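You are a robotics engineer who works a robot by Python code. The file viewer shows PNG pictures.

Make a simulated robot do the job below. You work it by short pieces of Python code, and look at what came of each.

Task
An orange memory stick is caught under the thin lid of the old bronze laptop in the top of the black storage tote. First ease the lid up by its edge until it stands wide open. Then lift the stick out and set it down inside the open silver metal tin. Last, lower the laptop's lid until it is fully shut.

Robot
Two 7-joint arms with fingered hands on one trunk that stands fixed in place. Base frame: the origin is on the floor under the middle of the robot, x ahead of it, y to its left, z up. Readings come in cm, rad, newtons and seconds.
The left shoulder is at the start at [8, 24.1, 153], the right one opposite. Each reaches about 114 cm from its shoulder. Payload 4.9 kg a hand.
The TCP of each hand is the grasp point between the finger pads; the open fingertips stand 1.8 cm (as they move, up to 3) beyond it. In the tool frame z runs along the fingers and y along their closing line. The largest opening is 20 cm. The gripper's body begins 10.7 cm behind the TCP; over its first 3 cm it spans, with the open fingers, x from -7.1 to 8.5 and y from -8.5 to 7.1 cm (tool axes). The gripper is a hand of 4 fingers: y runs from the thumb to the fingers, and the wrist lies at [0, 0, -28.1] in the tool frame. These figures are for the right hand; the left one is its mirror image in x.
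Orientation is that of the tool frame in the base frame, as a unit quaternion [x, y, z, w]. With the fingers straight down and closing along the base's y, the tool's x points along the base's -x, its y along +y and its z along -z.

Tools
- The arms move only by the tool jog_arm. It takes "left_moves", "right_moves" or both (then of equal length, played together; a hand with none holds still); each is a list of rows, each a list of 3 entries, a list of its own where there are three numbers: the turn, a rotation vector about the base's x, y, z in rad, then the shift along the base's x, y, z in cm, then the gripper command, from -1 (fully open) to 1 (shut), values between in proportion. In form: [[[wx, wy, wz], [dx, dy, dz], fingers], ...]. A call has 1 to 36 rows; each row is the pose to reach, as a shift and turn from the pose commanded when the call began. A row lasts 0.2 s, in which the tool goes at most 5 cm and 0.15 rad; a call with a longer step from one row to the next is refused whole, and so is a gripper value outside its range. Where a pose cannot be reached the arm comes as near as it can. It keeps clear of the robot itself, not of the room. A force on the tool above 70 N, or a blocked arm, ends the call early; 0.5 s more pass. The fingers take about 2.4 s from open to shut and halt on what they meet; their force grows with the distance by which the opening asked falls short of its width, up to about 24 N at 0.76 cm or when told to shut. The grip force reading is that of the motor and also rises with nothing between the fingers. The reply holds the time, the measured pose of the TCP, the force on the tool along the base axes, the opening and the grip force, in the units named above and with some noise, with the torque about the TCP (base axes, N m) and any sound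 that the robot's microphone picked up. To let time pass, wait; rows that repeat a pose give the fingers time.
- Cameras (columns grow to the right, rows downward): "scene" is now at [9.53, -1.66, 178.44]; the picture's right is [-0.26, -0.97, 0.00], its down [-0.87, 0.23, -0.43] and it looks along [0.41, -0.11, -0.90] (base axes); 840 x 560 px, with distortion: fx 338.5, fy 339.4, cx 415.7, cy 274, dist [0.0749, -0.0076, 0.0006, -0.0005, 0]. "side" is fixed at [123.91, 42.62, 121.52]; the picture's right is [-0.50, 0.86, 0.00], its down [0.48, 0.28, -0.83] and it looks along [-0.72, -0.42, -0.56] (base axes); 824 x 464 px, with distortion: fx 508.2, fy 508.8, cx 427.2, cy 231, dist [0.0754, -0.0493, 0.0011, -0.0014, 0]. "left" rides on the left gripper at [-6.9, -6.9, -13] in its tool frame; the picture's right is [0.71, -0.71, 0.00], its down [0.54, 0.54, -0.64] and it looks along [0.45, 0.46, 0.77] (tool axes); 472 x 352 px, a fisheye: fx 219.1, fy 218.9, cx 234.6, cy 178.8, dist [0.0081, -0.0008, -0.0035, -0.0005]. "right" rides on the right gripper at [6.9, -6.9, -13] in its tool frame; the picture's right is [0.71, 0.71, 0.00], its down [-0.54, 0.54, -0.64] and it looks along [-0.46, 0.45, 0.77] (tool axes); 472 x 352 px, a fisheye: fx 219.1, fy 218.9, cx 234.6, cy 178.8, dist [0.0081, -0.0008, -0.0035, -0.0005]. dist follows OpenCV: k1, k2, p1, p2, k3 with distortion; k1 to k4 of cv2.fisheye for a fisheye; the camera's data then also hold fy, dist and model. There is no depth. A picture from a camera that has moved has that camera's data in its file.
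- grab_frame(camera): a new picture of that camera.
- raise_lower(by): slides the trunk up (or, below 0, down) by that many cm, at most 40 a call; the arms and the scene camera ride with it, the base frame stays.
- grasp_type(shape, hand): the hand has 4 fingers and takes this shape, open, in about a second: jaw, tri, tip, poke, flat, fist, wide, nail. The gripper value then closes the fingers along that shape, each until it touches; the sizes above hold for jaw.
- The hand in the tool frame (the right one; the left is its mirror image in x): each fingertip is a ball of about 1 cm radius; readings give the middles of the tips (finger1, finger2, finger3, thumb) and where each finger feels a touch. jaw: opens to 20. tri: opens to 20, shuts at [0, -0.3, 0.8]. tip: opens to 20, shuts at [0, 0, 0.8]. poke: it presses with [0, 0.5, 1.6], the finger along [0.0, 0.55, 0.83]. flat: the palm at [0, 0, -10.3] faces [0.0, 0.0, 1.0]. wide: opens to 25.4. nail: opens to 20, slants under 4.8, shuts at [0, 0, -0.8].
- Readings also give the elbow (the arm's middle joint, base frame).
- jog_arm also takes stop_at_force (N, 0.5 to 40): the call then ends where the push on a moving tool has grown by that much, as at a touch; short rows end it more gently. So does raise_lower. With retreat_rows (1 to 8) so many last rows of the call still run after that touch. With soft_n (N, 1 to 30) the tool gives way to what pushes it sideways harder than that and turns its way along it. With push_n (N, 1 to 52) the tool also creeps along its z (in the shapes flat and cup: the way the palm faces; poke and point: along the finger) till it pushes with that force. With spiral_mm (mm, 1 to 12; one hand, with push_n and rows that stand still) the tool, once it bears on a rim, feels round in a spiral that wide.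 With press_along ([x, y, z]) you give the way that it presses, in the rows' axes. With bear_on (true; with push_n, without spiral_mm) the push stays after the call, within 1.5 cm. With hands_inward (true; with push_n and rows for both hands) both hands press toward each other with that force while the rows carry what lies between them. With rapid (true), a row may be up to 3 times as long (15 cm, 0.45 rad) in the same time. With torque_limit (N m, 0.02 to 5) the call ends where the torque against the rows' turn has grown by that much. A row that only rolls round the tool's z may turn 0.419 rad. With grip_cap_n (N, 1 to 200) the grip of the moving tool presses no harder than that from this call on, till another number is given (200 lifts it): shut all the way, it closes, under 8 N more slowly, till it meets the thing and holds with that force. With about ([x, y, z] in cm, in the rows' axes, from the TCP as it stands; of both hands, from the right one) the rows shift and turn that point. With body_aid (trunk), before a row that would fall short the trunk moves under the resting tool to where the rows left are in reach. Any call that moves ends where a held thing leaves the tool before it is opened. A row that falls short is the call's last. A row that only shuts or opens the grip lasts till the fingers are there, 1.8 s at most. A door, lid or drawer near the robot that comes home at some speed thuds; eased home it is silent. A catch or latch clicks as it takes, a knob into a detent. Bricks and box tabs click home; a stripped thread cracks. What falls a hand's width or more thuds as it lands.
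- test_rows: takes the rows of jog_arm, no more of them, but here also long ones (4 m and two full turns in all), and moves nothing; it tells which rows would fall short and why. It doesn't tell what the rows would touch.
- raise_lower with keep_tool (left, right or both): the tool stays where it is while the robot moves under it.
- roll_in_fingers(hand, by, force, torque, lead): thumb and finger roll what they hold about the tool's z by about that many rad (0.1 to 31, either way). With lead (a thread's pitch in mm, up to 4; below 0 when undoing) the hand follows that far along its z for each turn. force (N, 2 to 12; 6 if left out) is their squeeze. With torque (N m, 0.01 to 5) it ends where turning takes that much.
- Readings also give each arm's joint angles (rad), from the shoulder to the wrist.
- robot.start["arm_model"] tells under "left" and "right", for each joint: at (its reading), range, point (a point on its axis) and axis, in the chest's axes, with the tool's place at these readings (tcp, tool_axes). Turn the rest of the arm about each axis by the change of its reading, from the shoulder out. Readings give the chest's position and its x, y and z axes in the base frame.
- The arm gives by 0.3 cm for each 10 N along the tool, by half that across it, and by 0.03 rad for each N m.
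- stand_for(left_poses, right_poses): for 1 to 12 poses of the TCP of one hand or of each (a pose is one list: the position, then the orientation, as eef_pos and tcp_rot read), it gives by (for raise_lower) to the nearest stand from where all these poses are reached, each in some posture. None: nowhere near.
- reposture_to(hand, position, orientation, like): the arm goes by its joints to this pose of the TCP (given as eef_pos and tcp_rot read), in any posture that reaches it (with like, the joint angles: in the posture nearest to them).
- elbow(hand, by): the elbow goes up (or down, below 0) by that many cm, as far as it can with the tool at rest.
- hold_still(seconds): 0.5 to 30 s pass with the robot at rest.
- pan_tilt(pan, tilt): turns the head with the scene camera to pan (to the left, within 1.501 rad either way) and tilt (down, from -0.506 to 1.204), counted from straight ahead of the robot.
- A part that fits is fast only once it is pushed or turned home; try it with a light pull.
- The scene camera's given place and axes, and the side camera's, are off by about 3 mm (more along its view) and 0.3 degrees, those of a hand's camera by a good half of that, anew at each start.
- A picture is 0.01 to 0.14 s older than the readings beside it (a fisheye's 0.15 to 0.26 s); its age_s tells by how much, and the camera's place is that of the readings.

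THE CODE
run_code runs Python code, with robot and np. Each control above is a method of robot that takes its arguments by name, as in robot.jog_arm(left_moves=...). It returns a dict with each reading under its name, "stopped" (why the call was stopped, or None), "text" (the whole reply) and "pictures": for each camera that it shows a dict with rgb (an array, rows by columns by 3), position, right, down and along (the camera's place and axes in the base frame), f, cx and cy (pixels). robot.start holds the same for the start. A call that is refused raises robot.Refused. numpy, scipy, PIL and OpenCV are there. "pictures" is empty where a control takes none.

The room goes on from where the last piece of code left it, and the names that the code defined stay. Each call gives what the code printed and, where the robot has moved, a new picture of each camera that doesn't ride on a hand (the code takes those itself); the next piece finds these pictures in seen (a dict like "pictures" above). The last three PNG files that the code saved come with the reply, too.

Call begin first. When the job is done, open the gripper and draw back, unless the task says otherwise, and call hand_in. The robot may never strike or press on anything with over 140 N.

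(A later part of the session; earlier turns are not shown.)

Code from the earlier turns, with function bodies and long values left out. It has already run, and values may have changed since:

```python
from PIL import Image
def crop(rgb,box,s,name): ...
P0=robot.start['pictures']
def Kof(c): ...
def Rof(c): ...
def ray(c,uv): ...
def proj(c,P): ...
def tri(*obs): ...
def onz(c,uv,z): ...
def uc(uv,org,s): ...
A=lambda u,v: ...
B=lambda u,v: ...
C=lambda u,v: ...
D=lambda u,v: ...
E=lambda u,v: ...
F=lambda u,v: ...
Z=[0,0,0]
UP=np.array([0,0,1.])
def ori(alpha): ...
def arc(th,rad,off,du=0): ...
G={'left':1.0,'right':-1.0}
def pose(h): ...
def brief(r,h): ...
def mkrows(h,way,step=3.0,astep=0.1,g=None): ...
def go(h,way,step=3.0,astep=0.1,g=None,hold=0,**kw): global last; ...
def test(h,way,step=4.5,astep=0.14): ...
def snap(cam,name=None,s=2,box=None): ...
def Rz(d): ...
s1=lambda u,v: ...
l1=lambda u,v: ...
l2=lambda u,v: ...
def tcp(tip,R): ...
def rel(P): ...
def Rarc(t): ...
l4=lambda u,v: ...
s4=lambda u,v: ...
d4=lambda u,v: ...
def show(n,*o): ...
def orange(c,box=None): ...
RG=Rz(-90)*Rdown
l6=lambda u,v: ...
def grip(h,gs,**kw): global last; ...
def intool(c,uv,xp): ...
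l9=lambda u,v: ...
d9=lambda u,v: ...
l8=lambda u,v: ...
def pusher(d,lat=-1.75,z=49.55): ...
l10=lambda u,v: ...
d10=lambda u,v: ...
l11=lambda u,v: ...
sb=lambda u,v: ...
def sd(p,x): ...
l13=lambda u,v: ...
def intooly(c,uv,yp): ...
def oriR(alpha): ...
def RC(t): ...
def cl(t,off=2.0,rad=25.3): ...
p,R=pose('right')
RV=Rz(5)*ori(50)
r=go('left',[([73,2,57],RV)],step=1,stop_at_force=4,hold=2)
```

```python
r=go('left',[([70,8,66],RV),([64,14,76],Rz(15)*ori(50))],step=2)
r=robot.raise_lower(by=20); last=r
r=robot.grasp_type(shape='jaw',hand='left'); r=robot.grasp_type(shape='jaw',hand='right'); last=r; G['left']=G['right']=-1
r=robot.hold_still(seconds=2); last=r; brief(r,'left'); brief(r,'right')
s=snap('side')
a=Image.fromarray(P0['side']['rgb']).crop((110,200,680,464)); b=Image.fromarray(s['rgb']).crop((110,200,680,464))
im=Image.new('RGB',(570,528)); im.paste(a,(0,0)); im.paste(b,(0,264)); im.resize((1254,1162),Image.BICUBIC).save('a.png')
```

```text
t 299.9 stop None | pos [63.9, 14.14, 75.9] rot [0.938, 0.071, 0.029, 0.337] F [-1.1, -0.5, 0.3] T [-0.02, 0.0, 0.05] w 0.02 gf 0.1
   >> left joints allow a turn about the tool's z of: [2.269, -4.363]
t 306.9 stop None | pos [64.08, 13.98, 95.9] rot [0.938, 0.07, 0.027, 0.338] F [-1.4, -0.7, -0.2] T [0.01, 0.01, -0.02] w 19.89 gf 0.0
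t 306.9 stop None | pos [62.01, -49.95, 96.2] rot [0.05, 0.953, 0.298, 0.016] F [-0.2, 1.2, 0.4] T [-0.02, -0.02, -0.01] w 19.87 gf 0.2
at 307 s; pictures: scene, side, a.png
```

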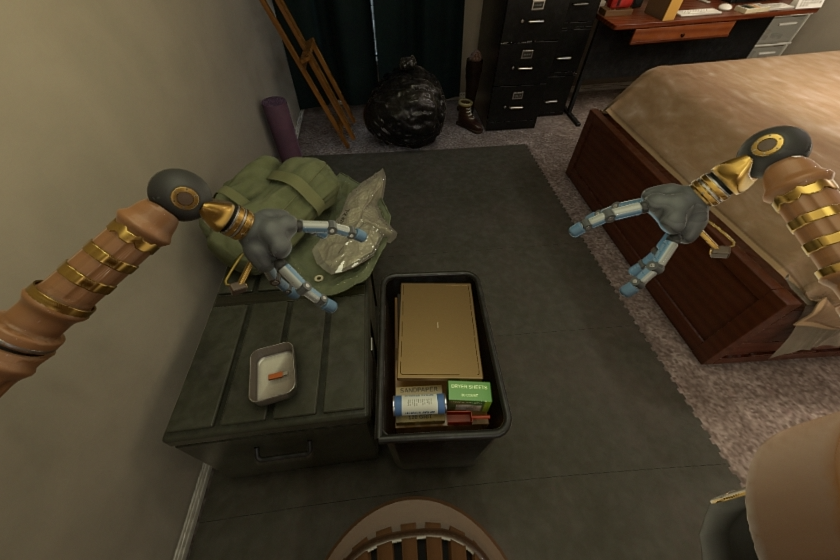

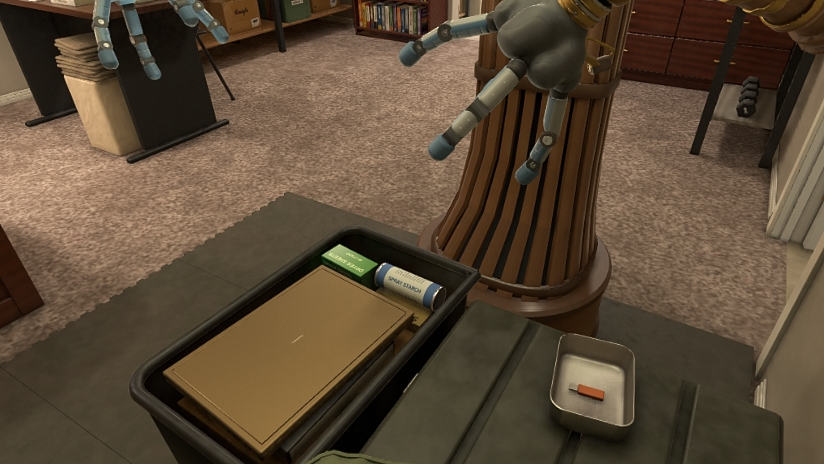

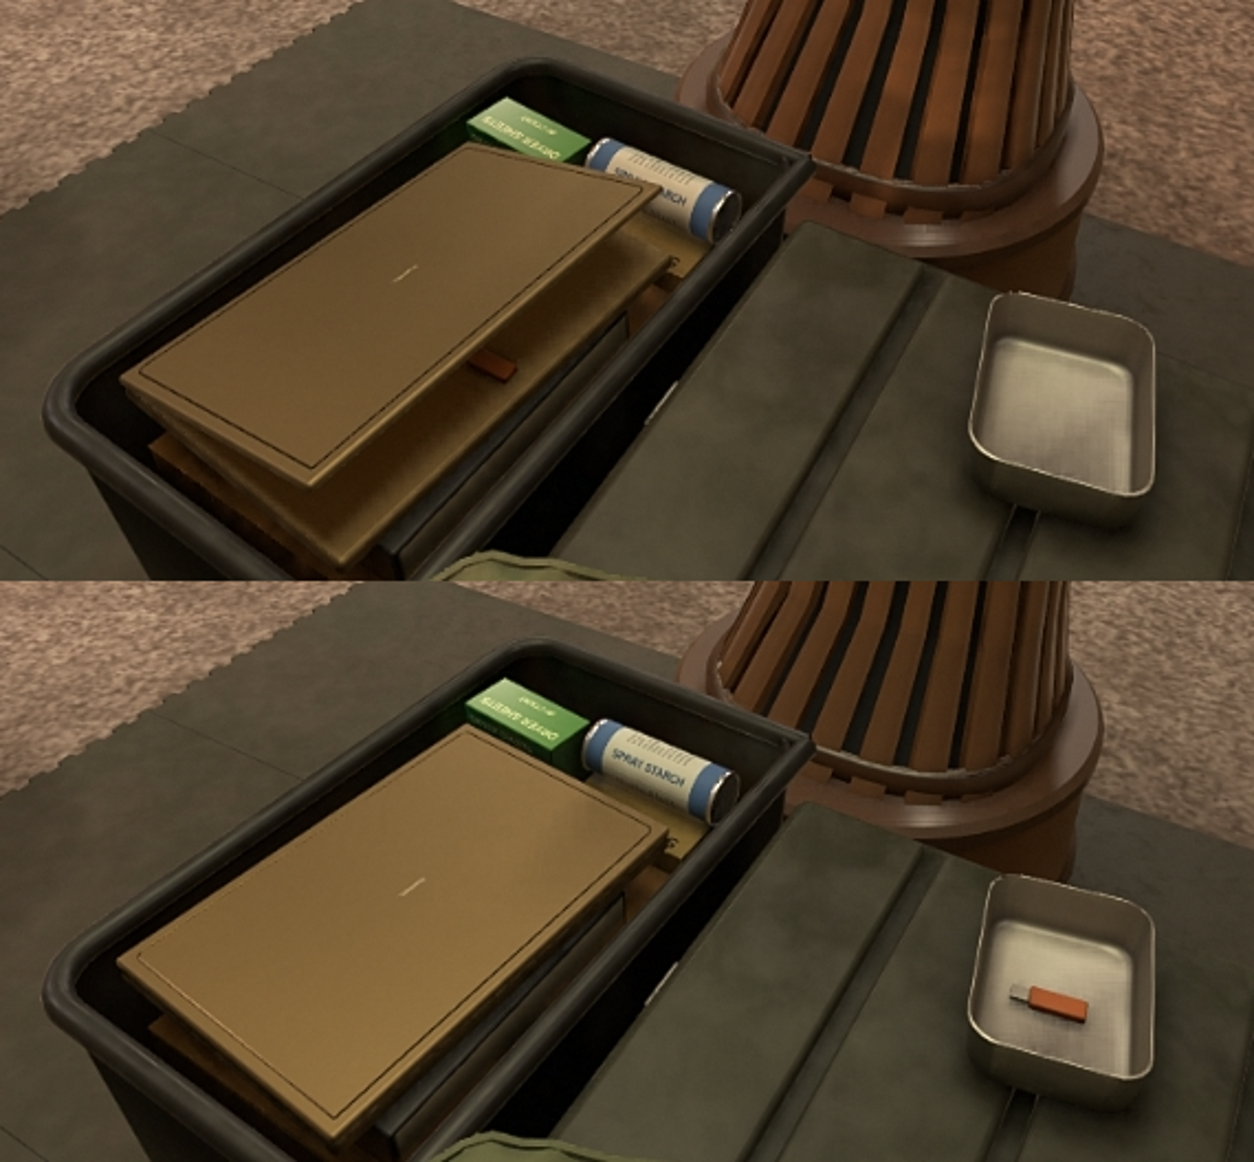

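Request:
hand_in()

```text
Handed in.
```

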